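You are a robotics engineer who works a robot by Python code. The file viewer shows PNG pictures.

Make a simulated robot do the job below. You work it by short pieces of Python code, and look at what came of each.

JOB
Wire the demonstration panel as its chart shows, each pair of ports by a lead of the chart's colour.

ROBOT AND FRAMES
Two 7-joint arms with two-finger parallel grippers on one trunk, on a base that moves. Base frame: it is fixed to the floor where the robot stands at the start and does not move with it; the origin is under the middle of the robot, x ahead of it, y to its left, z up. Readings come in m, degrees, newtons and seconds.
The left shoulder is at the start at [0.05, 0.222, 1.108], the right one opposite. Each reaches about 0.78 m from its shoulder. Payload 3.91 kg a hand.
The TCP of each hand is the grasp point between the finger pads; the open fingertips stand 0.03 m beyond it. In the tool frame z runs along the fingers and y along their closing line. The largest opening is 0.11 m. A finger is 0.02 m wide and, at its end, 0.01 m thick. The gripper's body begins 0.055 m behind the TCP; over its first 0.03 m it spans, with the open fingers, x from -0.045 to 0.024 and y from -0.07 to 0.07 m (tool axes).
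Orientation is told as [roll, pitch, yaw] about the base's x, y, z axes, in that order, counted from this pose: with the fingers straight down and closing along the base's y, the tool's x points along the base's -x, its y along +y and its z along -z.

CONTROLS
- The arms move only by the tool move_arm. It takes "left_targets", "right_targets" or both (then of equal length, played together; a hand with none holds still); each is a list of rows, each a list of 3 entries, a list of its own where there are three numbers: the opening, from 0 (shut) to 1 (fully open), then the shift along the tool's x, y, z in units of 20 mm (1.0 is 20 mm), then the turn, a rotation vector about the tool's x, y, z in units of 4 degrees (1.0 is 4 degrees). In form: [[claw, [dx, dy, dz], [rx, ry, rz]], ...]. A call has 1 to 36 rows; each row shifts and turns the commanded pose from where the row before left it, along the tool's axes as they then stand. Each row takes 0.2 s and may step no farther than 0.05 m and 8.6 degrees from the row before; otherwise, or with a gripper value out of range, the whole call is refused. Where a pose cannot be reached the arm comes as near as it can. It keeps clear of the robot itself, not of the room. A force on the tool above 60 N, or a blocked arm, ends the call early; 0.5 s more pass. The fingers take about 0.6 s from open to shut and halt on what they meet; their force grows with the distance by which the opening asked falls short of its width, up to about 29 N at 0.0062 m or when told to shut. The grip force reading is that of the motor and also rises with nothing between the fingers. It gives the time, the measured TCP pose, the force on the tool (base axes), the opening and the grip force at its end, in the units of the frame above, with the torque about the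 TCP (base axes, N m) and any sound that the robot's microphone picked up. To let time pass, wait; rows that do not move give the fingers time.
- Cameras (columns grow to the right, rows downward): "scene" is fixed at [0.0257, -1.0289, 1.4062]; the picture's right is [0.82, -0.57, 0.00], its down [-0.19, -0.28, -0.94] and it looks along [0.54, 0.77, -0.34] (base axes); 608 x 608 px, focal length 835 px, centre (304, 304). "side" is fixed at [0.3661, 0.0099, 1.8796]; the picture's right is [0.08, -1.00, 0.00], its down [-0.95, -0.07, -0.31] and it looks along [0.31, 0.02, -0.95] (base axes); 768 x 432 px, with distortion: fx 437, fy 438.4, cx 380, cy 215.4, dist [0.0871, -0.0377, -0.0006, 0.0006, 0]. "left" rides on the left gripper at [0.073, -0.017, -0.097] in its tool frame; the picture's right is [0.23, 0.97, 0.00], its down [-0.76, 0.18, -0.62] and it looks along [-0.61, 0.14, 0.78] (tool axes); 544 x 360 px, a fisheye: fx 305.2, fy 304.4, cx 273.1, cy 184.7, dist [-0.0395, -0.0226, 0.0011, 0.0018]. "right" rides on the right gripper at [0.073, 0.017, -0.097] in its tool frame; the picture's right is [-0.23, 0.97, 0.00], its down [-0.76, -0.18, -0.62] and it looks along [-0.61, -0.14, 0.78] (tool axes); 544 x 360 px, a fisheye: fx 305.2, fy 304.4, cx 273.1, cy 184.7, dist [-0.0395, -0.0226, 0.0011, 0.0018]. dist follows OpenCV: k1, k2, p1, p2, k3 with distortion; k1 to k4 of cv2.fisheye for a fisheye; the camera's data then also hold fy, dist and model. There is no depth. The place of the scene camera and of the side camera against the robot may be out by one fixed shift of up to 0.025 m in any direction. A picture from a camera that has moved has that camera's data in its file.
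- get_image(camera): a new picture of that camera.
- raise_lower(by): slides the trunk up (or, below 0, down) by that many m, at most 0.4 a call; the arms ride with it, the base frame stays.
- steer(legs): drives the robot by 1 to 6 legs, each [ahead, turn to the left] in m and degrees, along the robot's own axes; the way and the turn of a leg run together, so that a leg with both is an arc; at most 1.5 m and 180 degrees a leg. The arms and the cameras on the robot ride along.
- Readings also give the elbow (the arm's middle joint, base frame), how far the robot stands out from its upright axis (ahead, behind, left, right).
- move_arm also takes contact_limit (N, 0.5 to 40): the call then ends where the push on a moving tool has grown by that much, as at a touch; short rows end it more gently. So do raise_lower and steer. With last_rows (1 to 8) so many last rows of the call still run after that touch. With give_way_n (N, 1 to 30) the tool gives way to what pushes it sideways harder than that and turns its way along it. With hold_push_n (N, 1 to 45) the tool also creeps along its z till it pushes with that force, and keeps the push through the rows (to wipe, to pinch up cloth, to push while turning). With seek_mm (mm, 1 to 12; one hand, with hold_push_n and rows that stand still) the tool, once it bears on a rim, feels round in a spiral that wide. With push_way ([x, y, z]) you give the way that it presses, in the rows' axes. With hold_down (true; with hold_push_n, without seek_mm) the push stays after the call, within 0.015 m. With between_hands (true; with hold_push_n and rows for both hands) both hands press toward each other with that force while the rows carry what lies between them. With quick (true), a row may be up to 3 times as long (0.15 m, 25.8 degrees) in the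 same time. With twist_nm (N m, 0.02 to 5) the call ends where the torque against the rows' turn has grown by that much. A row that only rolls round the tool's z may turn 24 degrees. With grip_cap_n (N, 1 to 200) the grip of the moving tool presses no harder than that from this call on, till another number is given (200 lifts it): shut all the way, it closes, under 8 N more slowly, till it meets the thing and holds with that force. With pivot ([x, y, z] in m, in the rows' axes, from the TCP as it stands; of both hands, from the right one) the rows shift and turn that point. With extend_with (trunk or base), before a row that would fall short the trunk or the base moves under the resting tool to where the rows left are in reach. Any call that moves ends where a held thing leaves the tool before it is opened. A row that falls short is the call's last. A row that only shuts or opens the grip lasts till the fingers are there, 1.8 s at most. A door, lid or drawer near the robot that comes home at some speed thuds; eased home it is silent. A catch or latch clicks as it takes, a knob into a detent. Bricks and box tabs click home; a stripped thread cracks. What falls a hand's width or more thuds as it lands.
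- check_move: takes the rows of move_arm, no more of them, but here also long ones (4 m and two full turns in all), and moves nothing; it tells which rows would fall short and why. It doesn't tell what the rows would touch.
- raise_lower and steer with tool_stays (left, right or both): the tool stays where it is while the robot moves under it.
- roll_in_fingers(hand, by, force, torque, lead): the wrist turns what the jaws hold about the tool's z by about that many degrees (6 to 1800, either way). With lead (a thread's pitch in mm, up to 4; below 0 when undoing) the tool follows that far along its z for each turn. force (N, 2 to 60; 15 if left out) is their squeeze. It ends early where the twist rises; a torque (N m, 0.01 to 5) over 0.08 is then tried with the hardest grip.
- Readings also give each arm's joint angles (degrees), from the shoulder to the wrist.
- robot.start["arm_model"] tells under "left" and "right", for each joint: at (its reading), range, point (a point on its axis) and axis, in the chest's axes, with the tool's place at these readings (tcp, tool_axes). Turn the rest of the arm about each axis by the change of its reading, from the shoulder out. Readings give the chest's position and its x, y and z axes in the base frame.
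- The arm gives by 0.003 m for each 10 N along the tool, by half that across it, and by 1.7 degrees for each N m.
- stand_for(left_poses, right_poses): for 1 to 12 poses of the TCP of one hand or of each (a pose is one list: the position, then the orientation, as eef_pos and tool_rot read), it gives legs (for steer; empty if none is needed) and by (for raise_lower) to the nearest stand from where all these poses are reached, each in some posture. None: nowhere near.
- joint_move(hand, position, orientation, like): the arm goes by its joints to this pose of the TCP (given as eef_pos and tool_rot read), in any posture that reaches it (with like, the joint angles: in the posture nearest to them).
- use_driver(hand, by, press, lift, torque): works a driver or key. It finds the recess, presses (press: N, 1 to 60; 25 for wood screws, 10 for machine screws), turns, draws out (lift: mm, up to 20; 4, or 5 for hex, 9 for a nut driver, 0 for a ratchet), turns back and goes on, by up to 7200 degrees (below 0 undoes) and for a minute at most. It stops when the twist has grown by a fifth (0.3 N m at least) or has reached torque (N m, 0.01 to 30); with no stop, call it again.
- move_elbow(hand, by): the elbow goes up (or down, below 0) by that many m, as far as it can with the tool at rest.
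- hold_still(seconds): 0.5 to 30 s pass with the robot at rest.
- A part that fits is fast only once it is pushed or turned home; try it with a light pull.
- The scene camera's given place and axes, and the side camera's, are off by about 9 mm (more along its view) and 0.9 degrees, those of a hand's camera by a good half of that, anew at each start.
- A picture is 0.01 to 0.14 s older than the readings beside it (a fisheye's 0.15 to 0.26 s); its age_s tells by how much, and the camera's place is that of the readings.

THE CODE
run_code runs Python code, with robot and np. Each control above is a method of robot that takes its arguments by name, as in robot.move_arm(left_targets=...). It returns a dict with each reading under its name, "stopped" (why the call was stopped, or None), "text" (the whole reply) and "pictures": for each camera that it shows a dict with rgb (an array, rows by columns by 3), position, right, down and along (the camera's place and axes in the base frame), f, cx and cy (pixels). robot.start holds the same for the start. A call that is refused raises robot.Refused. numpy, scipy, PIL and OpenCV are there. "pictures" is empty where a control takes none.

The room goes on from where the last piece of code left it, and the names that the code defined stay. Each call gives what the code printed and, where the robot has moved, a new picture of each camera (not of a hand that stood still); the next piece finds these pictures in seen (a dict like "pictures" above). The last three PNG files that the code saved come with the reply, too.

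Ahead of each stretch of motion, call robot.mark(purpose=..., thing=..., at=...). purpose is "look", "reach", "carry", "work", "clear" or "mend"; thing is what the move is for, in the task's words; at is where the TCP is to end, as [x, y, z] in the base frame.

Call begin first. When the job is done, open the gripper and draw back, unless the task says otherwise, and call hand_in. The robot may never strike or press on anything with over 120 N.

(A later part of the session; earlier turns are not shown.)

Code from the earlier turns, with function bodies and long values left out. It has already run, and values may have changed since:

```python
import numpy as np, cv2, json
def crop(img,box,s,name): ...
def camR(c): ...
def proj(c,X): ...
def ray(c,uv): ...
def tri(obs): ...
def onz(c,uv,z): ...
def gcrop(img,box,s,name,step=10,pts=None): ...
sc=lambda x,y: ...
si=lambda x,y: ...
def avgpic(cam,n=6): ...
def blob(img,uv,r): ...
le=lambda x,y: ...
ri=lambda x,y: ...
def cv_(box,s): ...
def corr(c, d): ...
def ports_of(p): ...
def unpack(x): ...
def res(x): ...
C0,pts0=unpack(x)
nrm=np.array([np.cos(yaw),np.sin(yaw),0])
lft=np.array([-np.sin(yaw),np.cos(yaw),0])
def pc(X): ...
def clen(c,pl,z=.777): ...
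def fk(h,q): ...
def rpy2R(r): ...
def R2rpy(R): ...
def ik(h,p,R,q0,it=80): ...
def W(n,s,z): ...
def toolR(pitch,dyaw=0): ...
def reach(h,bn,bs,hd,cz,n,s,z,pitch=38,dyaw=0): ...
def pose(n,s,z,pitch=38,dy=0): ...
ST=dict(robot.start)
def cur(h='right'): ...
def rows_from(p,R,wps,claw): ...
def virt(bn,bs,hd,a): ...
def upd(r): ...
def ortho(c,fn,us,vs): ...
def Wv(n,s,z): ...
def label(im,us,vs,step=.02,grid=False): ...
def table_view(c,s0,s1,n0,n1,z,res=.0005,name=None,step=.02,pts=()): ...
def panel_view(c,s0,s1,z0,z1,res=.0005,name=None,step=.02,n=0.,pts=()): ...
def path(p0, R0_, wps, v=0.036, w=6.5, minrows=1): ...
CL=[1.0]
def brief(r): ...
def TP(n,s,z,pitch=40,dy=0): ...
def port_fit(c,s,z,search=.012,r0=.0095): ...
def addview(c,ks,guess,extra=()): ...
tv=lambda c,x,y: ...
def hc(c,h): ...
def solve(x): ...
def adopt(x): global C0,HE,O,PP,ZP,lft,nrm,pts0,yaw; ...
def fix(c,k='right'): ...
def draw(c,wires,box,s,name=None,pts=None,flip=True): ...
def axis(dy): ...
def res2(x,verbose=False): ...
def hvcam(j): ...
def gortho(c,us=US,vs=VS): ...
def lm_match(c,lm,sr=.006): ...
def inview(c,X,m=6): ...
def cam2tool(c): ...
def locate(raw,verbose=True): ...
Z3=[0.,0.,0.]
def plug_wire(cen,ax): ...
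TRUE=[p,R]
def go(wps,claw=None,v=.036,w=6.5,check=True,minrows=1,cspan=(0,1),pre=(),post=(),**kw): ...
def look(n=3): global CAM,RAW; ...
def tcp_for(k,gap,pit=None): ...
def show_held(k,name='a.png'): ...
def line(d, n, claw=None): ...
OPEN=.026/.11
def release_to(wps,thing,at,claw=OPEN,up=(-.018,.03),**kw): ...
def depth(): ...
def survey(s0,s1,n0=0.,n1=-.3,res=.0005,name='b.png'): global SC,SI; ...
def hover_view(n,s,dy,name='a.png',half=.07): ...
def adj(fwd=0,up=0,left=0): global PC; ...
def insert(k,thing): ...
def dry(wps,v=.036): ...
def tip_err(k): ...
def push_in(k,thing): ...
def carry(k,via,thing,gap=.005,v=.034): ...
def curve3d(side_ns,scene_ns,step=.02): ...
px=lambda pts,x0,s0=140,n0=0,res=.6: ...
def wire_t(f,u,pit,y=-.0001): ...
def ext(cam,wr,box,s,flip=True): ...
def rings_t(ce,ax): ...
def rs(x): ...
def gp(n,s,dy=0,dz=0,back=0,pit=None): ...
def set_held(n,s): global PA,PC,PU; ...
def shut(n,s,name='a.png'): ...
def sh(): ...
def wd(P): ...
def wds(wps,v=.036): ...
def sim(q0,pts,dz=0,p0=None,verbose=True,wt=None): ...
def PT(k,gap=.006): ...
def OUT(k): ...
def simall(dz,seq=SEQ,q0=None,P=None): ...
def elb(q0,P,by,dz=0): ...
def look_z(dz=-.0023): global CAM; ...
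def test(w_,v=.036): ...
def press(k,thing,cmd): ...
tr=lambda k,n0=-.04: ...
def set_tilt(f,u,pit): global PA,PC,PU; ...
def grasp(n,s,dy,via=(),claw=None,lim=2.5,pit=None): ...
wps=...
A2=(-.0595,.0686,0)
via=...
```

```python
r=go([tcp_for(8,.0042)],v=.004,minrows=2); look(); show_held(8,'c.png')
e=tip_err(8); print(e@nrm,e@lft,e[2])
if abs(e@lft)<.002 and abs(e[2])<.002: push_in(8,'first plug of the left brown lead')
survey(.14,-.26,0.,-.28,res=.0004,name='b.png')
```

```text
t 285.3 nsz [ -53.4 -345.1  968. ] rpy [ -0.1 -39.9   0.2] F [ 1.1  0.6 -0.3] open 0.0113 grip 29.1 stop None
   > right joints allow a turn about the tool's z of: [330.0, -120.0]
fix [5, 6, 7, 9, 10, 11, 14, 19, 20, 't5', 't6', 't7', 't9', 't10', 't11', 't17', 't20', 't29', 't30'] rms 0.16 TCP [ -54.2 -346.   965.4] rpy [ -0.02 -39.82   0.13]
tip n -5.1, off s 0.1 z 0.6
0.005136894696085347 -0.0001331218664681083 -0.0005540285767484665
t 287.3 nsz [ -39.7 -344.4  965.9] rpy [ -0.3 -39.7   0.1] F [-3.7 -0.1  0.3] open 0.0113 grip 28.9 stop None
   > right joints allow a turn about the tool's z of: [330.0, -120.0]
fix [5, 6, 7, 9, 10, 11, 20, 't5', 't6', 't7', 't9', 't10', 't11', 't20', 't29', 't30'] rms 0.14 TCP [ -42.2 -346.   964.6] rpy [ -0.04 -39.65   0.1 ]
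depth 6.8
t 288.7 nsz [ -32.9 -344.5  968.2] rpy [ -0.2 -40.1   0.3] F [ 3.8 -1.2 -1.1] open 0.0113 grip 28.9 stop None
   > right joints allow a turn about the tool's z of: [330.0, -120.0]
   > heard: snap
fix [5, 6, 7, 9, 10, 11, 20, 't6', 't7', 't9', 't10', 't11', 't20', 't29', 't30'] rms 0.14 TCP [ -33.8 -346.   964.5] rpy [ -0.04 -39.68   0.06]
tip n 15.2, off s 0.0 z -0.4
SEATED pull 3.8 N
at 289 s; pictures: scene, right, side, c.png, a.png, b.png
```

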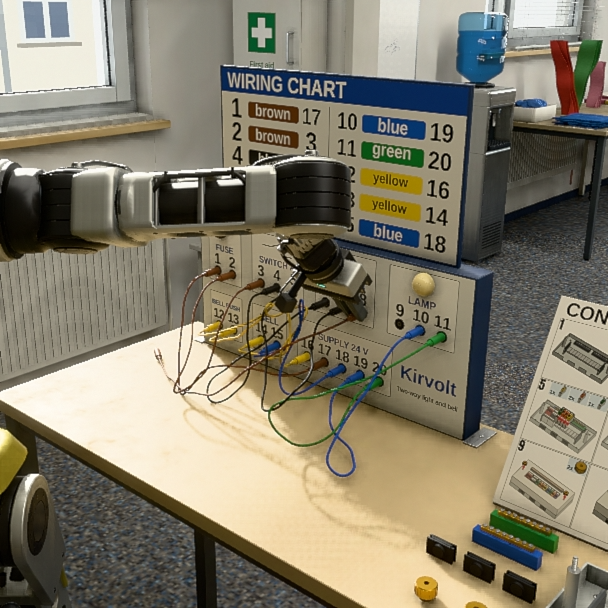

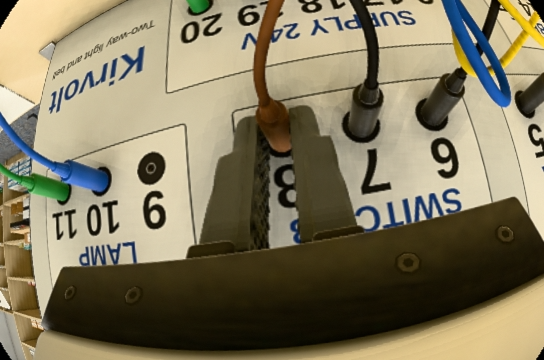

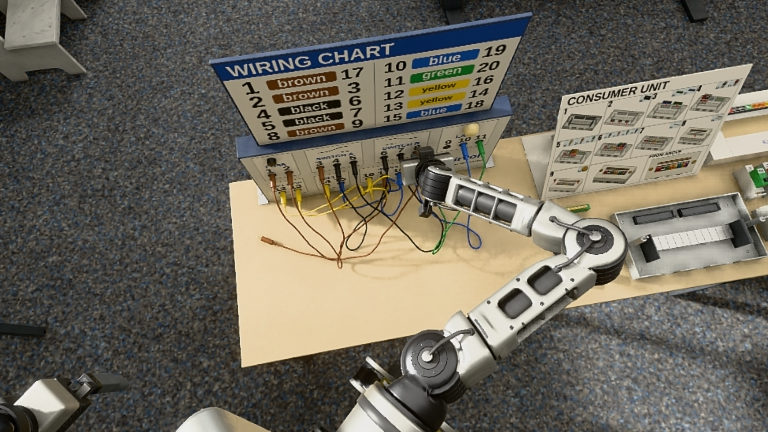

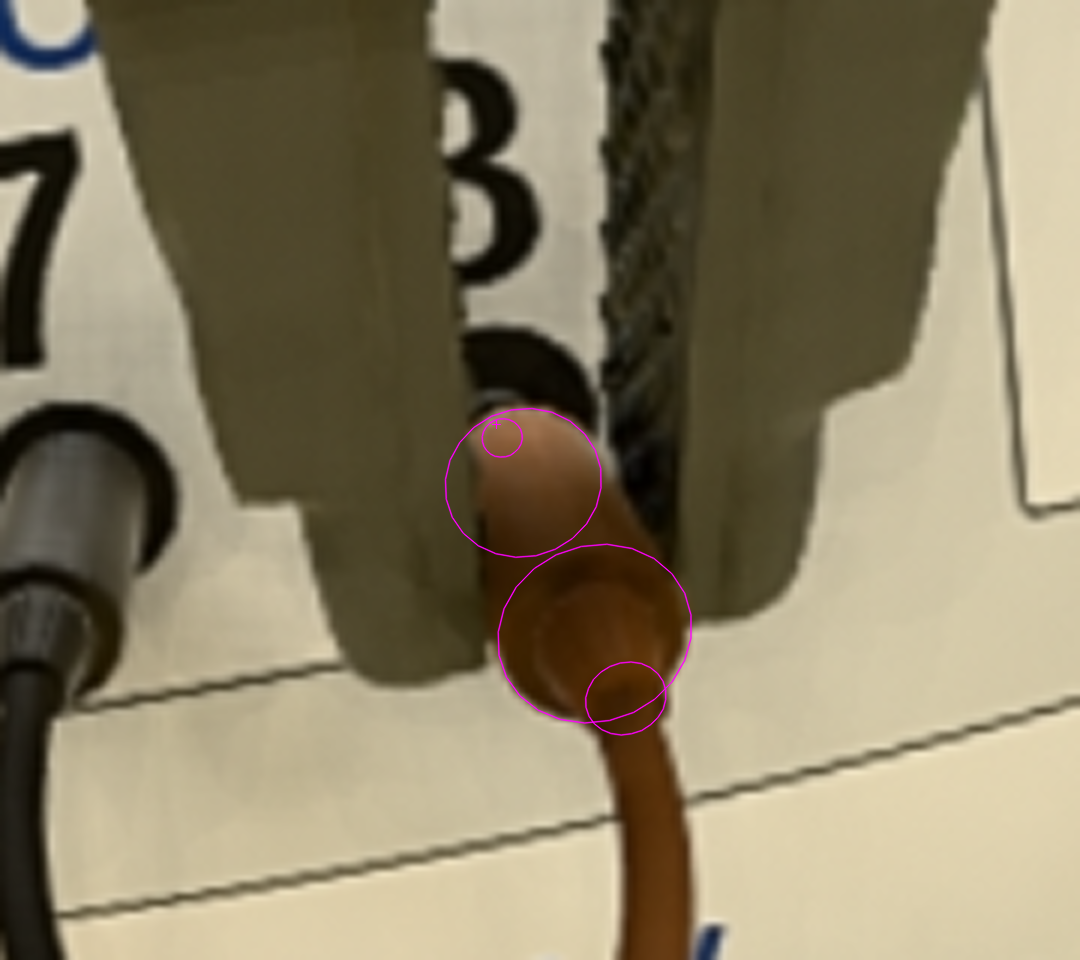

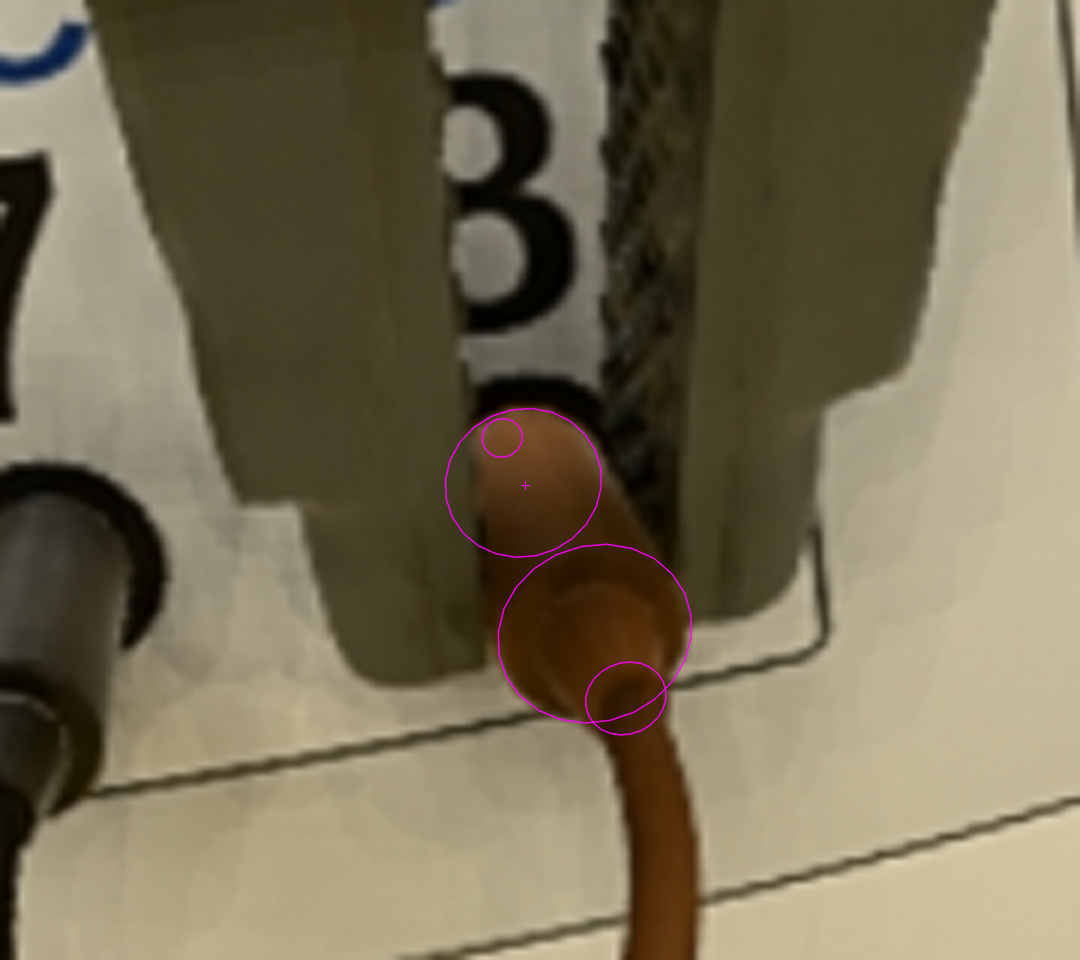

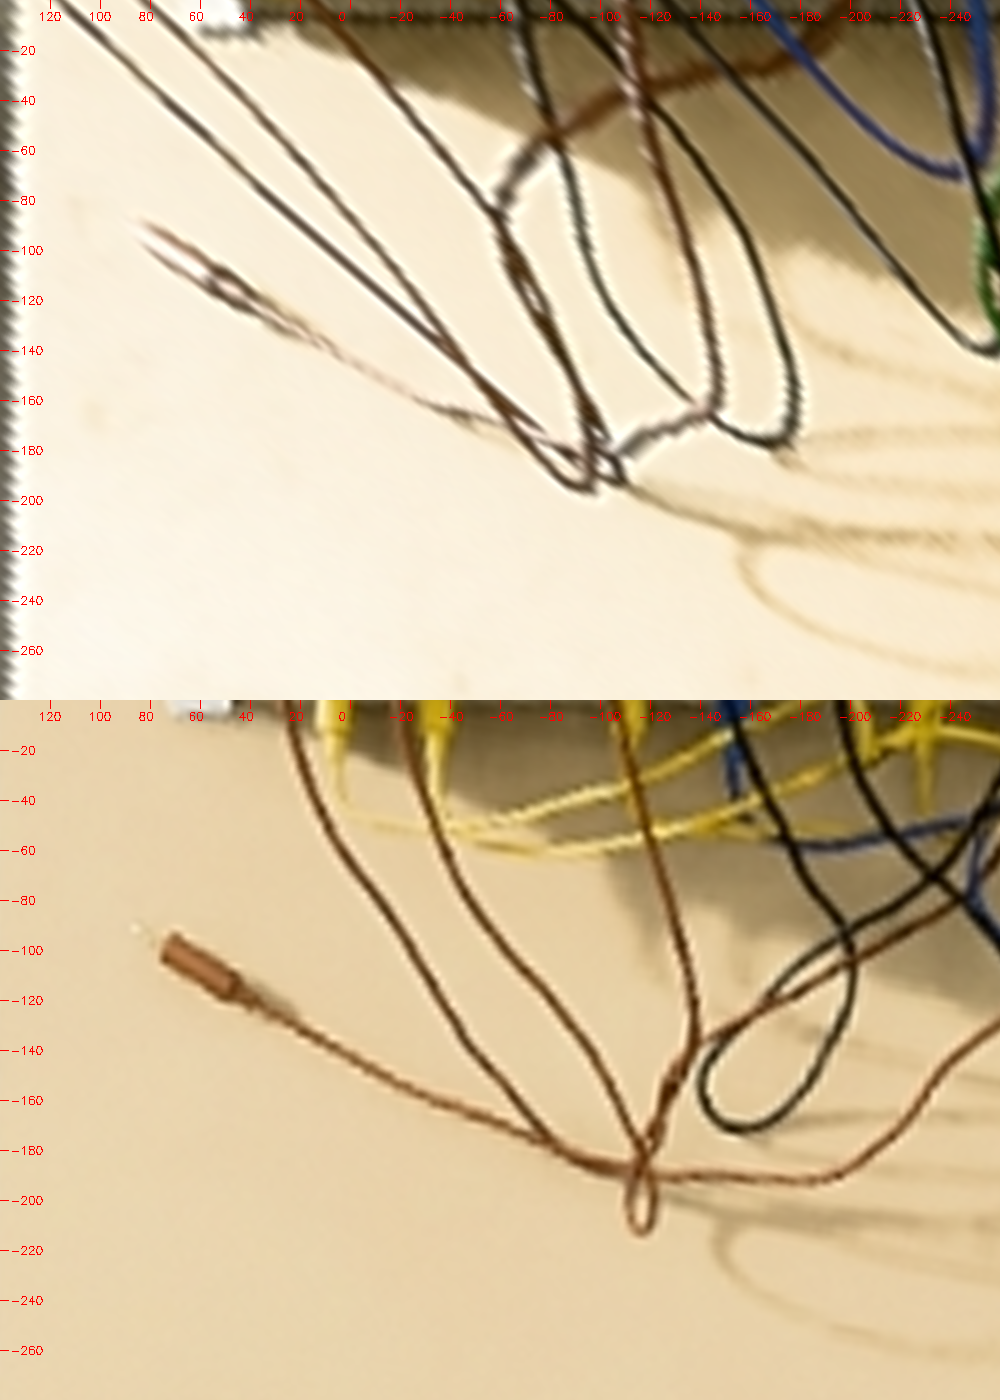

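```python
A1=(-.1056,.0598,40)
p,R=TRUE; q=p+nrm*-.020+np.array([0,0,.032])
hv=TP(-.127,.052,.838,40,38)
wps=[TP(-.112,-.240,1.003,40,8),TP(-.135,-.030,.990,41,15),TP(-.138,.078,.940,40,24),TP(-.135,.080,.875,40,33),hv]
test([(q,R)]+wps+[gp(*A1,dz=-.003)],.042)
if 'every' in dry([(q,R)]+wps+[gp(*A1,dz=-.003)],.042):
    r=release_to(wps,'second plug of the left brown lead',gp(*A1)[0],claw=.031/.11,v=.042,up=(-.020,.032))
    look(); hover_view(-.107,.061,61); print(ST['right_joint angles'],pc(np.array(ST['right_elbow'])))
```

```text
every row is in reach
sim end [  57.   47.  -91.   97. -160.   52. -101.] err 0 maxstep 9 wd min 240 rows 18
t 293.3 nsz [-127.6   53.8  840.9] rpy [ -0.2 -40.3  38.5] F [ 0.2  0.3 -0.2] open 0.0313 grip 0.1 stop None
   > right joints allow a turn about the tool's z of: [300.0, -110.0]
fix [12, 13, 't12', 't13'] rms 0.11 TCP [-128.9   52.9  838.8] rpy [ -0.12 -40.04  38.39]
[61.7, 47.9, -92.0, 102.3, -156.3, 58.5, -100.1] [[-0.198  -0.2904  1.0823]]
at 293 s; pictures: scene, right, side, a.png
```

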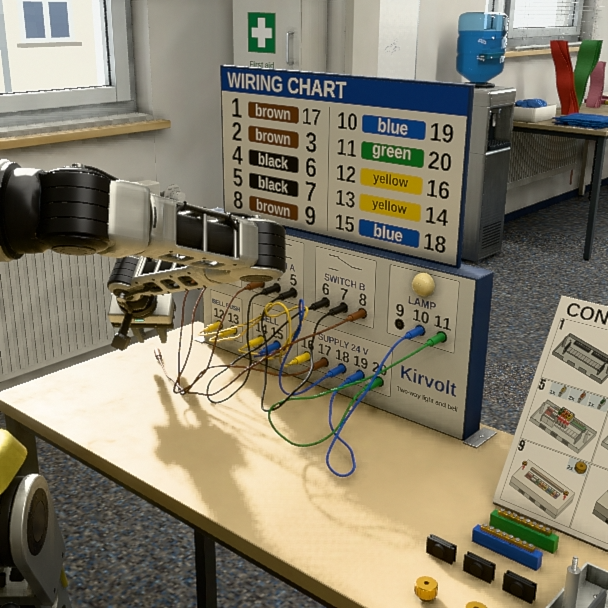

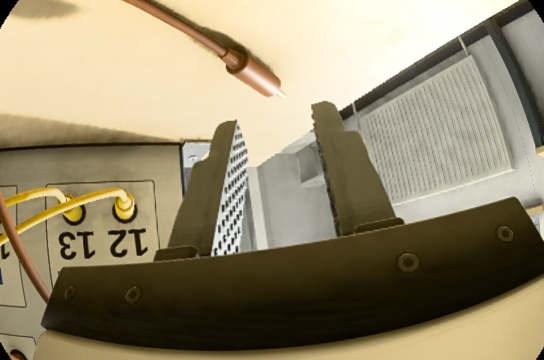

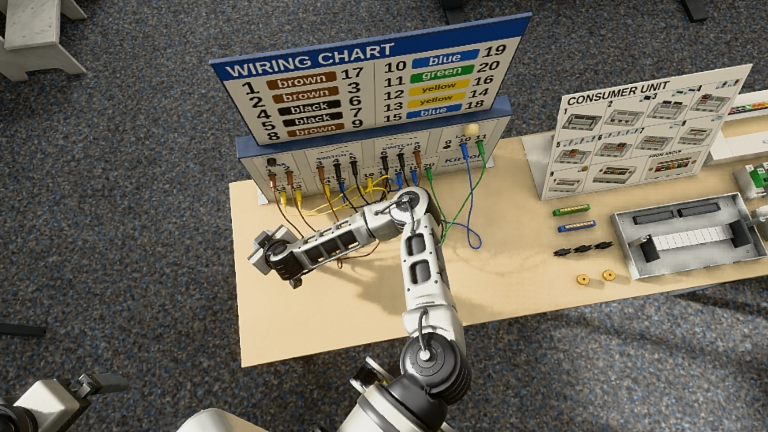

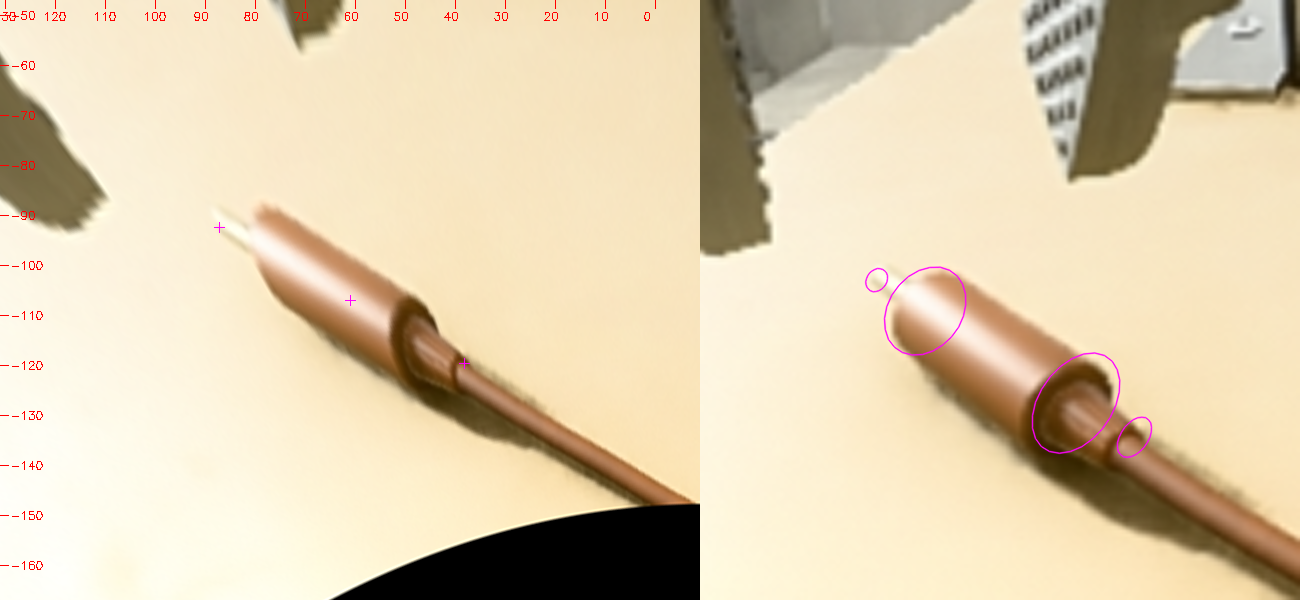

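```python
A1=(-.1070,.0596,42)
robot.mark(purpose='reach',thing='second plug of the left brown lead',at=list(map(float,gp(*A1)[0])))
if grasp(*A1): shut(*A1[:2])
```

```text
t 295.7 nsz [-119.7   47.9  808.9] rpy [ -0.2 -40.2  42. ] F [ 0.5 -1.   0.7] open 0.031 grip 0.1 stop stopped in row 9 (right hand): the force on the tool changed by as much as was asked; the commanded pose now lies on the row's line, as far along as the tool got
   > right joints allow a turn about the tool's z of: [310.0, -110.0]
   > stopped in row 9 (right hand): the force on the tool changed by as much as was asked; the commanded pose now lies on the row's line, as far along as the tool got
no landmarks
z read 0.8089 vision 0.8094450342974407
t 296.2 nsz [-119.7   47.8  808.9] rpy [ -0.2 -40.2  42. ] F [-0.4 -0.1 -0.4] open 0.0118 grip 28.6 stop None
   > right joints allow a turn about the tool's z of: [310.0, -110.0]
no landmarks
held: fwd 17.8 up -23.9 pitch 40.06
at 296 s; pictures: scene, right, side, a.png
```

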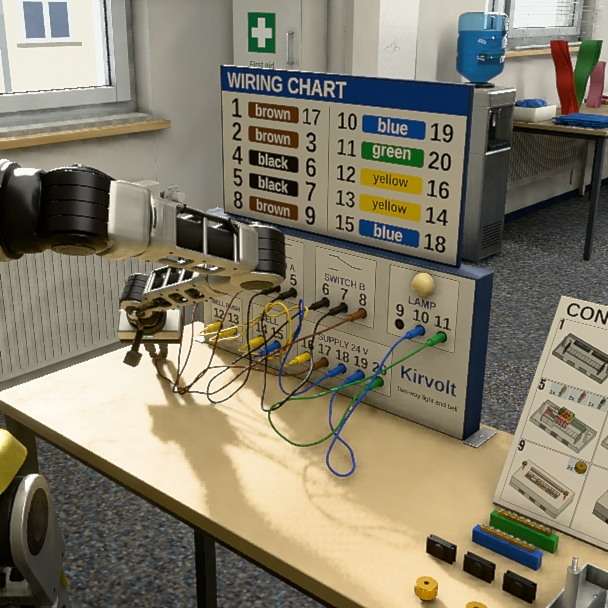

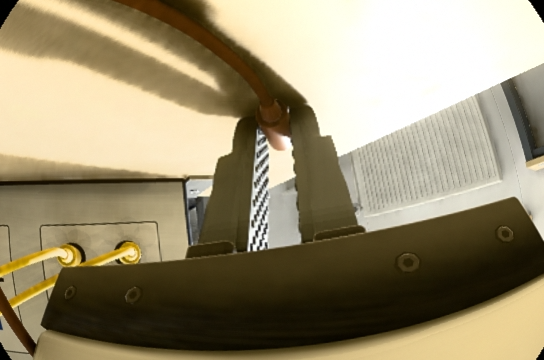

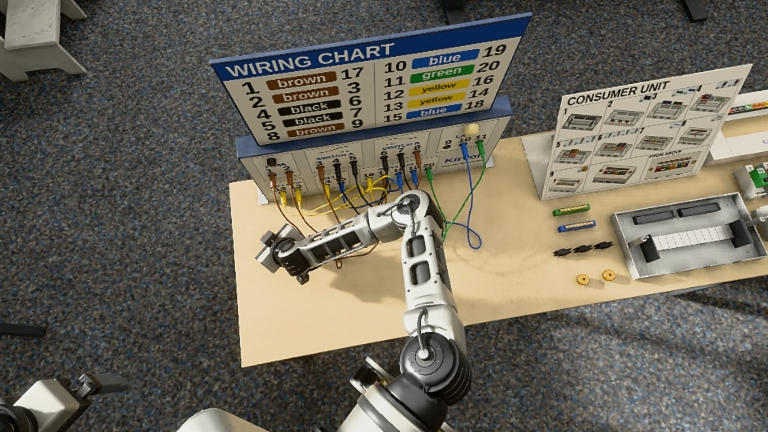

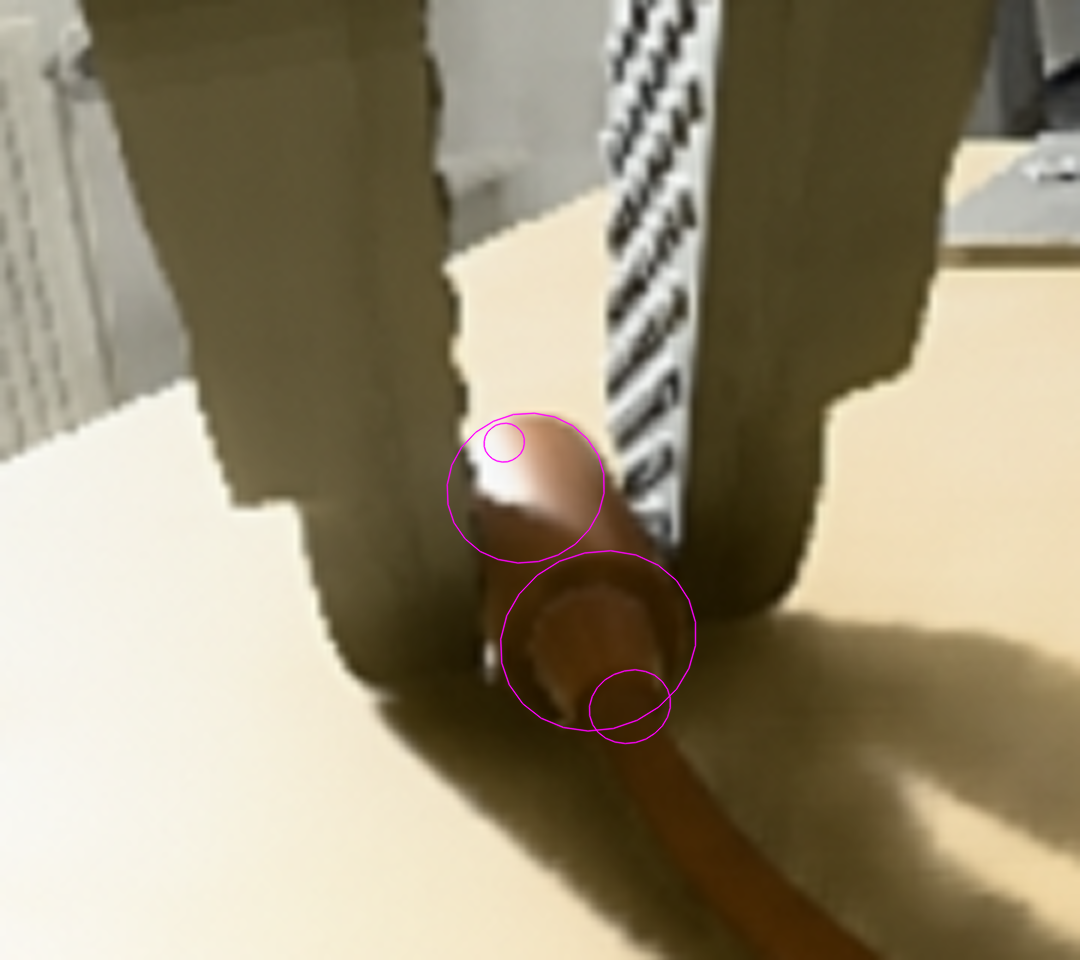

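```python
via=[TP(-.145,.045,.835,38,36),TP(-.208,.005,.872,28,14),TP(-.236,-.095,.895,18,-8),TP(-.212,-.225,.925,14,-22),TP(-.178,-.310,.960,21,-20)]
rest=[TP(-.135,-.395,.976,33,-10),TP(-.098,-.418,.972,40,-2)]
test(via,.038); test(via+rest+[tcp_for(9,.006)],.038)
robot.mark(purpose='carry',thing='second plug of the left brown lead to port 9',at=list(map(float,tcp_for(9,-.014)[0])))
if 'every' in dry(via,.038):
    r=go(via,v=.038); look()
    SC=fix(avgpic('scene',3),'scene'); gcrop(SC['rgb'],(140,250,460,500),4,'b.png',step=20)
```

```text
every row is in reach
sim end [  55.  115.  -77.  140. -118.   68.  -82.] err 0 maxstep 10 wd min 233 rows 17
every row is in reach
sim end [  55.  122.  -89.  116. -131.   29. -111.] err 0 maxstep 10 wd min 233 rows 23
t 300.1 nsz [-176.7 -309.5  958.6] rpy [ -0.  -21.3 -20. ] F [ 0.5  0.3 -0.2] open 0.0116 grip 28.7 stop None
   > right joints allow a turn about the tool's z of: [260.0, -90.0]
fix [4, 15, 17, 't18'] rms 0.11 TCP [-176.4 -309.1  957. ] rpy [  0.13 -20.94 -20.11]
at 300 s; pictures: scene, right, side, b.png
```

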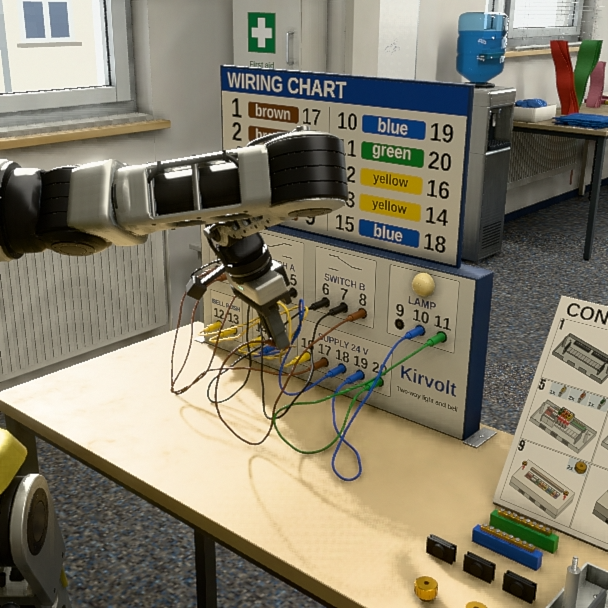

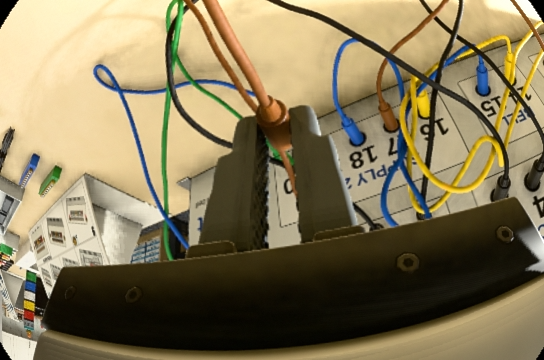

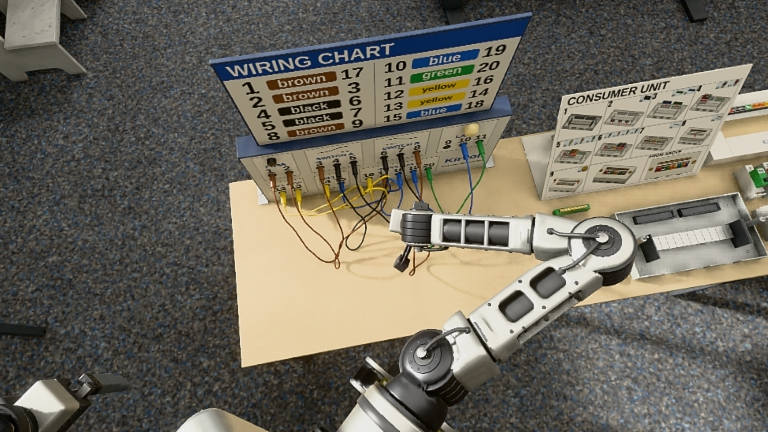

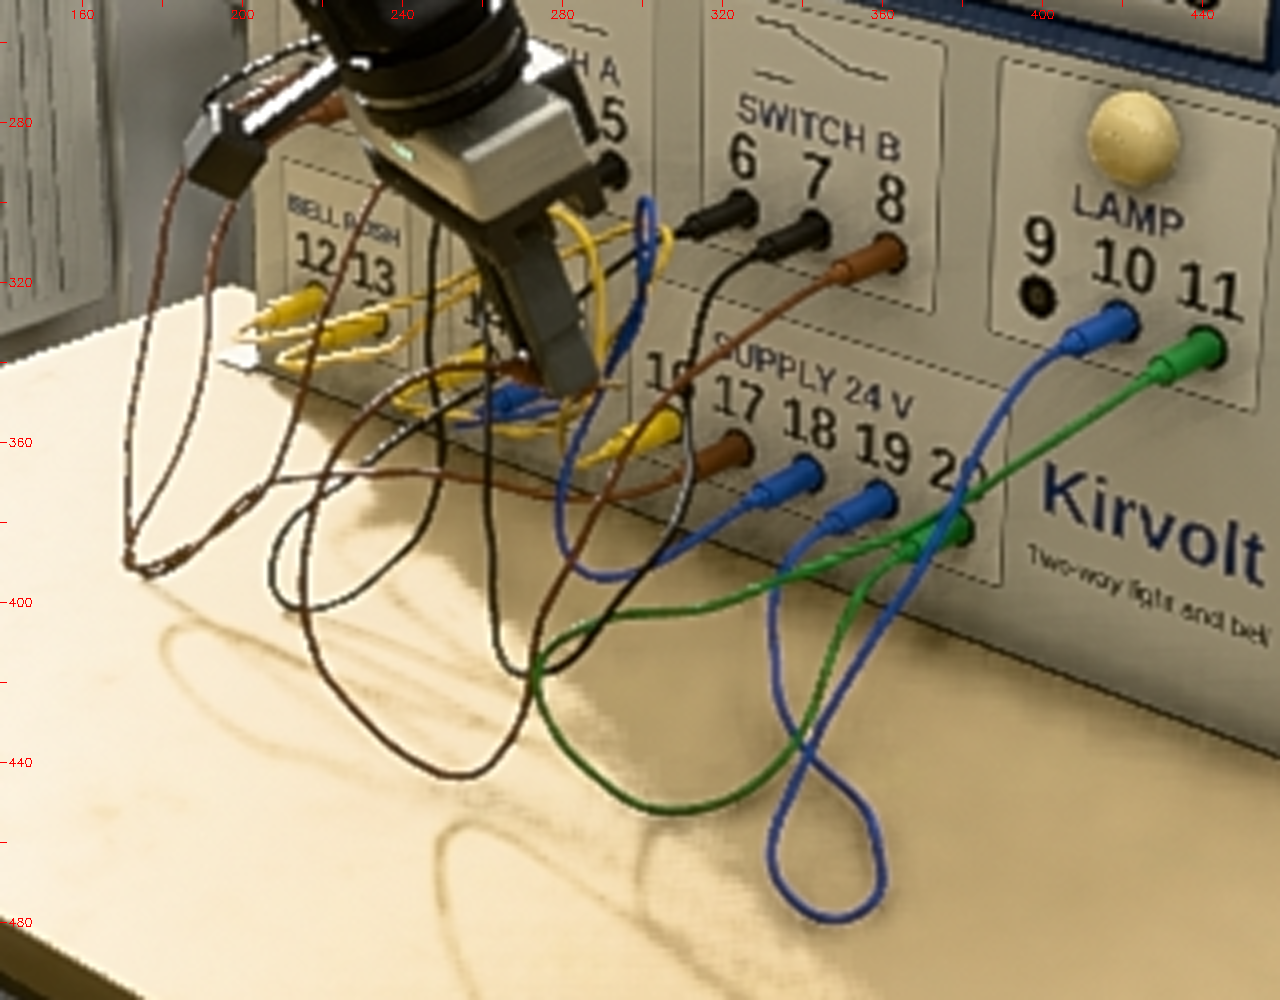

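```python
rest=[TP(-.150,-.365,.980,30,-13),TP(-.105,-.414,.975,39,-3)]
test(rest+[tcp_for(9,.006)],.03)
r=carry(9,rest,'second plug of the left brown lead',gap=.006,v=.03)
```

```text
every row is in reach
sim end [  55.  122.  -89.  116. -131.   29. -111.] err 0 maxstep 9 wd min 239 rows 8
t 302.3 nsz [ -54.2 -421.2  969. ] rpy [ -0.4 -40.4  -0. ] F [-0.2 -0.1 -0.2] open 0.0116 grip 28.6 stop None
   > right joints allow a turn about the tool's z of: [340.0, -110.0]
fix [6, 7, 8, 11, 't6', 't7', 't8', 't11', 't18', 't19', 't20', 't28'] rms 0.11 TCP [ -57.  -422.3  966. ] rpy [ -0.45 -40.03   0.05]
tip n -9.1, off s -2.5 z 1.3
[53.1, 123.3, -87.0, 116.1, -130.6, 29.0, -110.7] [[-0.3928 -0.5336  1.274 ]]
at 302 s; pictures: scene, right, side, a.png
```

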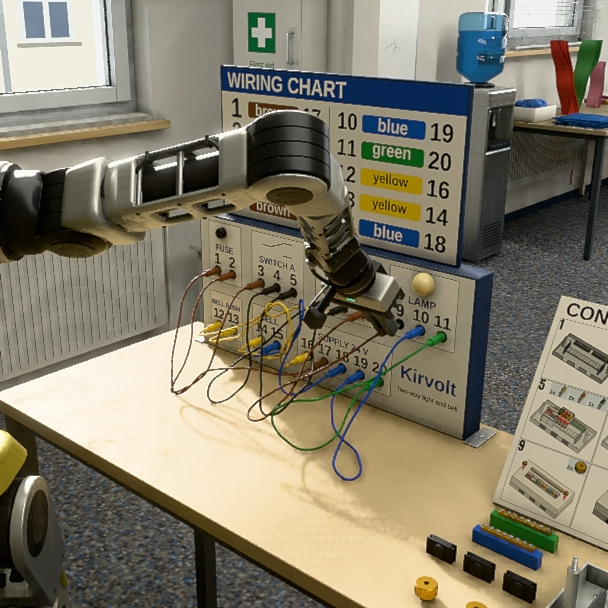

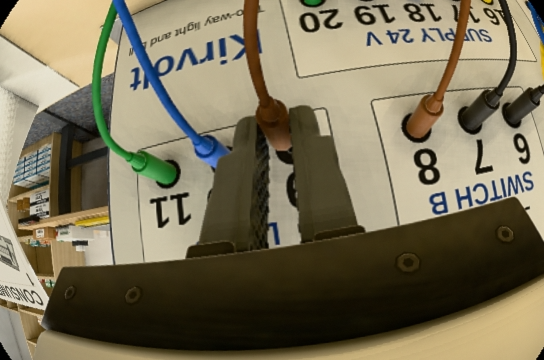

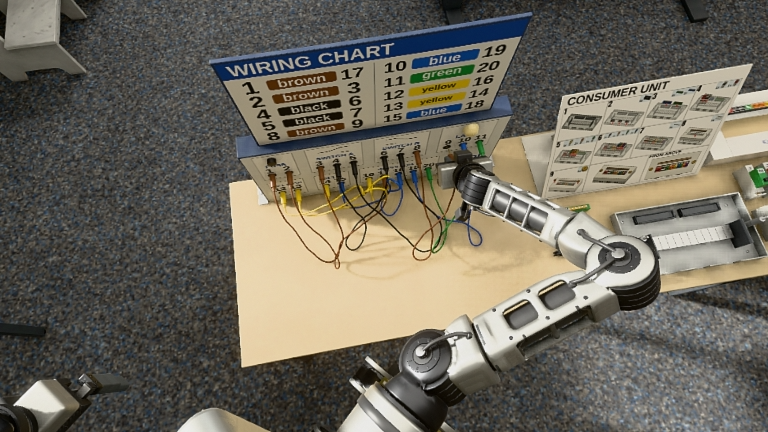

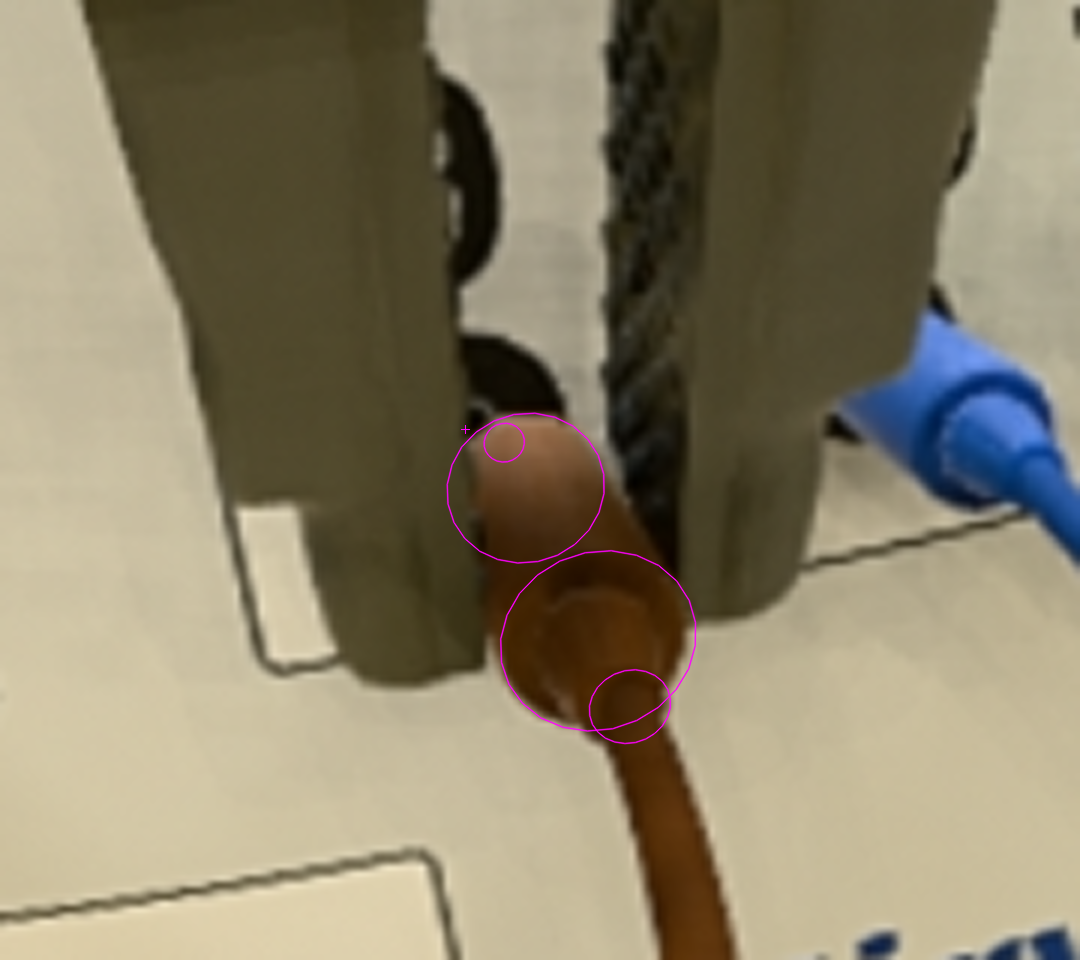

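```python
adj(fwd=.3,up=-.2)
r=go([tcp_for(9,.0042)],v=.004,minrows=2); look(); show_held(9,'c.png')
e=tip_err(9); print(e@nrm,e@lft,e[2])
if abs(e@lft)<.002 and abs(e[2])<.002: push_in(9,'second plug of the left brown lead')
```

```text
t 303.2 nsz [ -50.1 -421.4  965.8] rpy [  0.5 -40.3  -0.1] F [-0.5  0.1  0.4] open 0.0116 grip 29.3 stop None
   > right joints allow a turn about the tool's z of: [340.0, -110.0]
fix [6, 7, 8, 11, 't6', 't7', 't8', 't11', 't20', 't28'] rms 0.10 TCP [ -50.9 -421.6  965.5] rpy [  0.58 -40.28  -0.06]
tip n -2.6, off s -1.0 z 0.8
0.002632016210653293 0.0009922031942667512 -0.0007920923763743426
t 304.5 nsz [ -40.  -418.8  967.3] rpy [  0.5 -40.2  -0. ] F [-2.9 -0.4  0.3] open 0.0116 grip 28.8 stop None
   > right joints allow a turn about the tool's z of: [340.0, -110.0]
fix [6, 7, 8, 11, 't6', 't7', 't8', 't11', 't28'] rms 0.09 TCP [ -42.  -420.2  964.8] rpy [  0.48 -40.06  -0.01]
depth 6.2
t 306.0 nsz [ -34.  -418.1  966. ] rpy [  0.4 -40.5  -0. ] F [ 2.   0.6 -0.9] open 0.0116 grip 28.8 stop None
   > right joints allow a turn about the tool's z of: [340.0, -110.0]
   > heard: snap
fix [6, 7, 8, 10, 11, 't7', 't8', 't11', 't28'] rms 0.18 TCP [ -33.6 -420.4  964.7] rpy [  0.45 -40.11   0.02]
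tip n 14.6, off s 0.2 z -0.1
SEATED pull 2.0 N
at 306 s; pictures: scene, right, side, c.png, a.png
```

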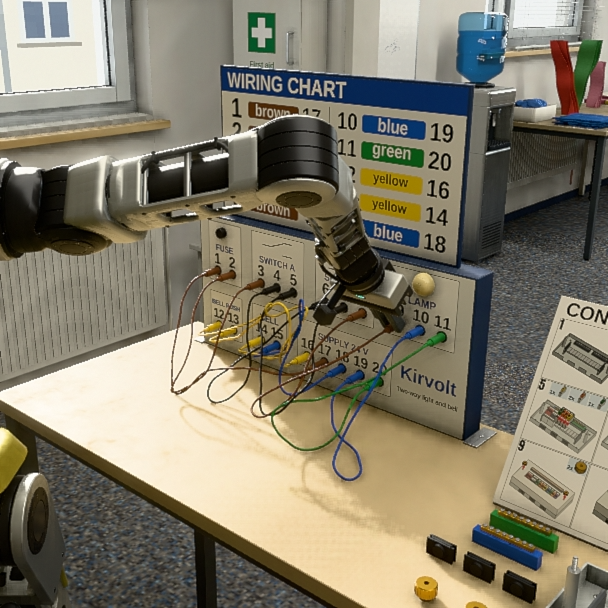

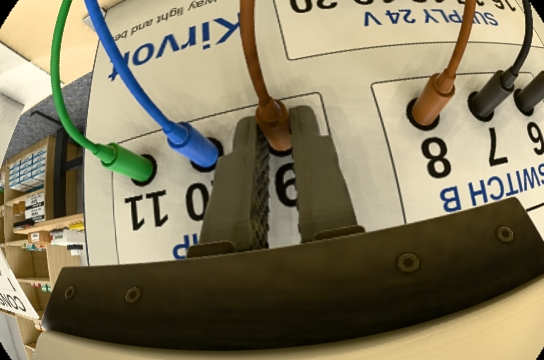

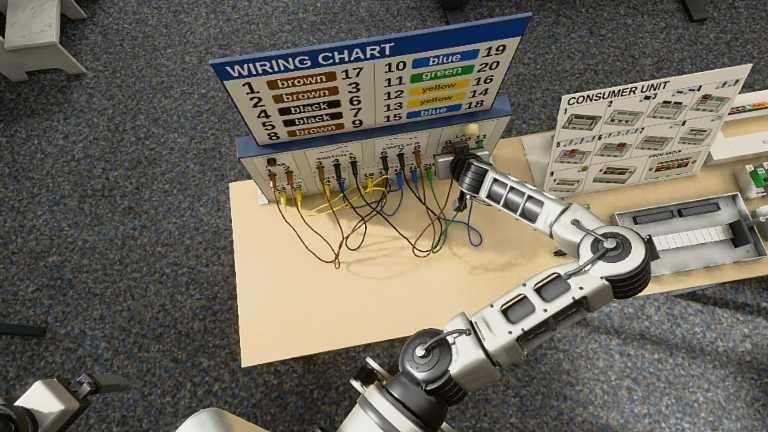

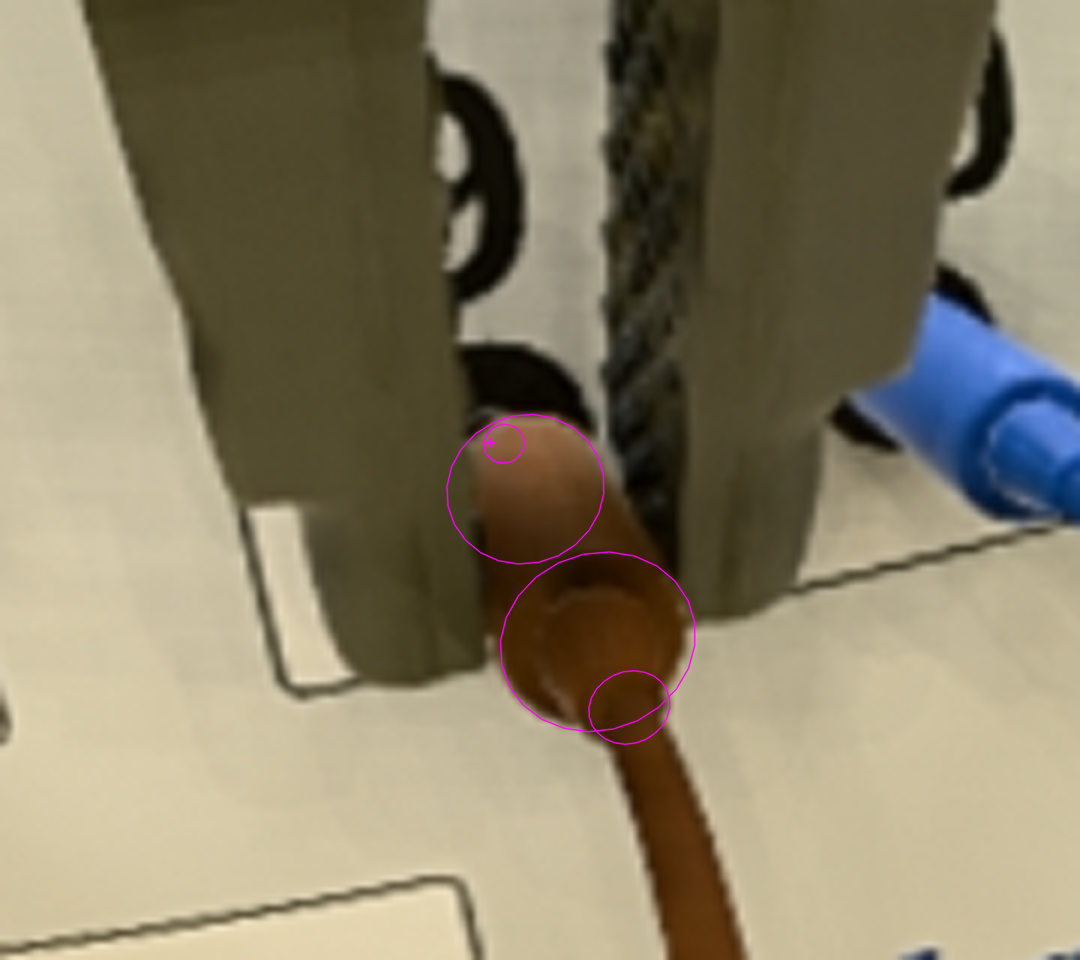

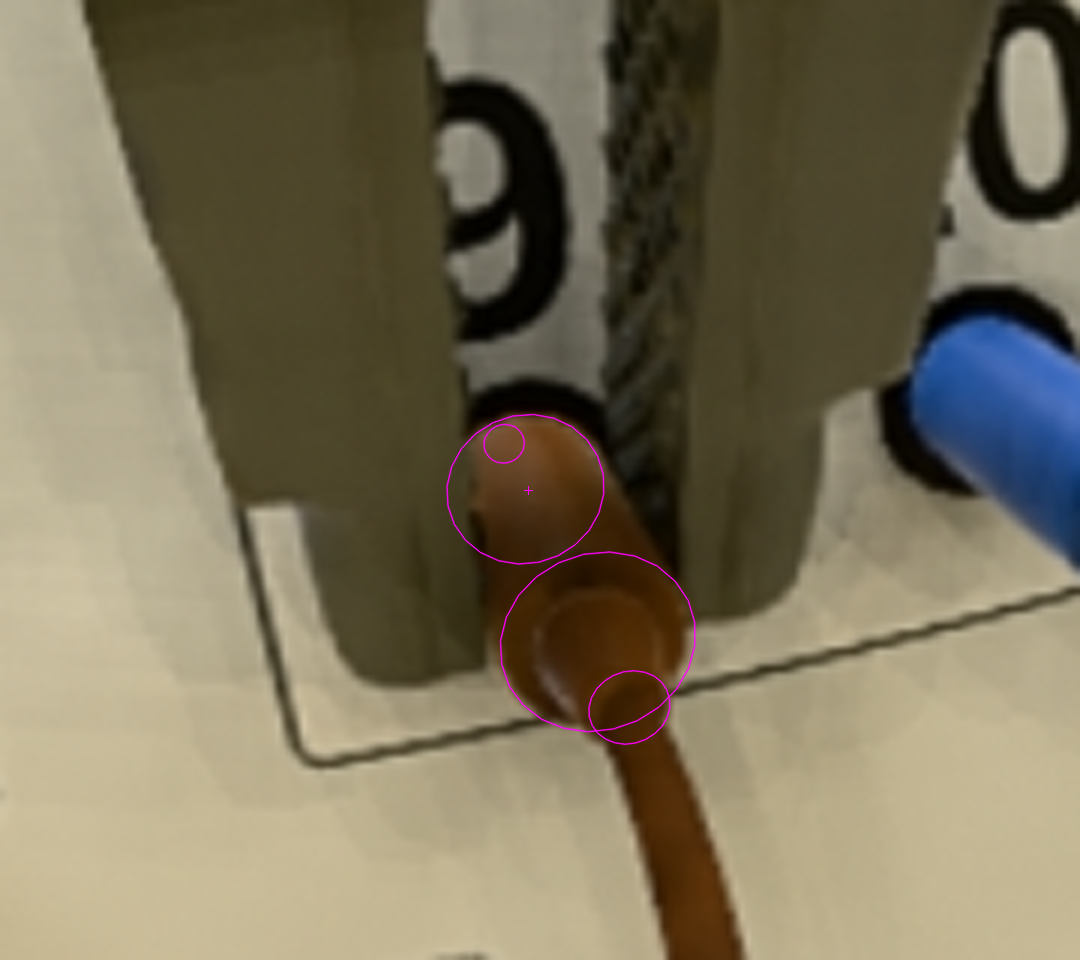

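```python
p,R=TRUE; q=p+nrm*-.020+np.array([0,0,.030])
END=TP(-.190,-.450,1.100,22,0)
wps=[(q,R),TP(-.115,-.432,1.045,32,0),END]
test(wps)
if 'every' in dry(wps):
    robot.mark(purpose='clear',thing='brown plug in port 9',at=list(map(float,END[0])))
    r=upd(robot.move_arm(right_targets=[[OPEN,Z3,Z3]])); CL[0]=OPEN
    r=go(wps,claw=.7,cspan=(.4,1))
SC=fix(avgpic('scene',6),'scene'); SI=fix(avgpic('side',6),'side')
wires=sum([plug_wire(pts0[('P',k)]-nrm*.0155,nrm)[1:2] for k in range(1,21)],[])
draw(SC,wires,(165,255,460,490),5,'a.png',flip=False)
draw(SI,wires,(255,125,500,275),7,'b.png',flip=False)
gcrop(SC['rgb'],(165,255,460,490),5,'c.png',step=1000)
```

```text
every row is in reach
sim end [  80.  146.  -69.  127.  -83.   77. -155.] err 0 maxstep 21 wd min 299 rows 7
t 308.6 nsz [-192.4 -449.6 1101.3] rpy [ -0.2 -22.6   0.1] F [ 0.1 -0.2 -0.3] open 0.0772 grip 0.1 stop None
   > right joints allow a turn about the tool's z of: [320.0, -10.0]
at 309 s; pictures: scene, right, side, a.png, b.png, c.png
```

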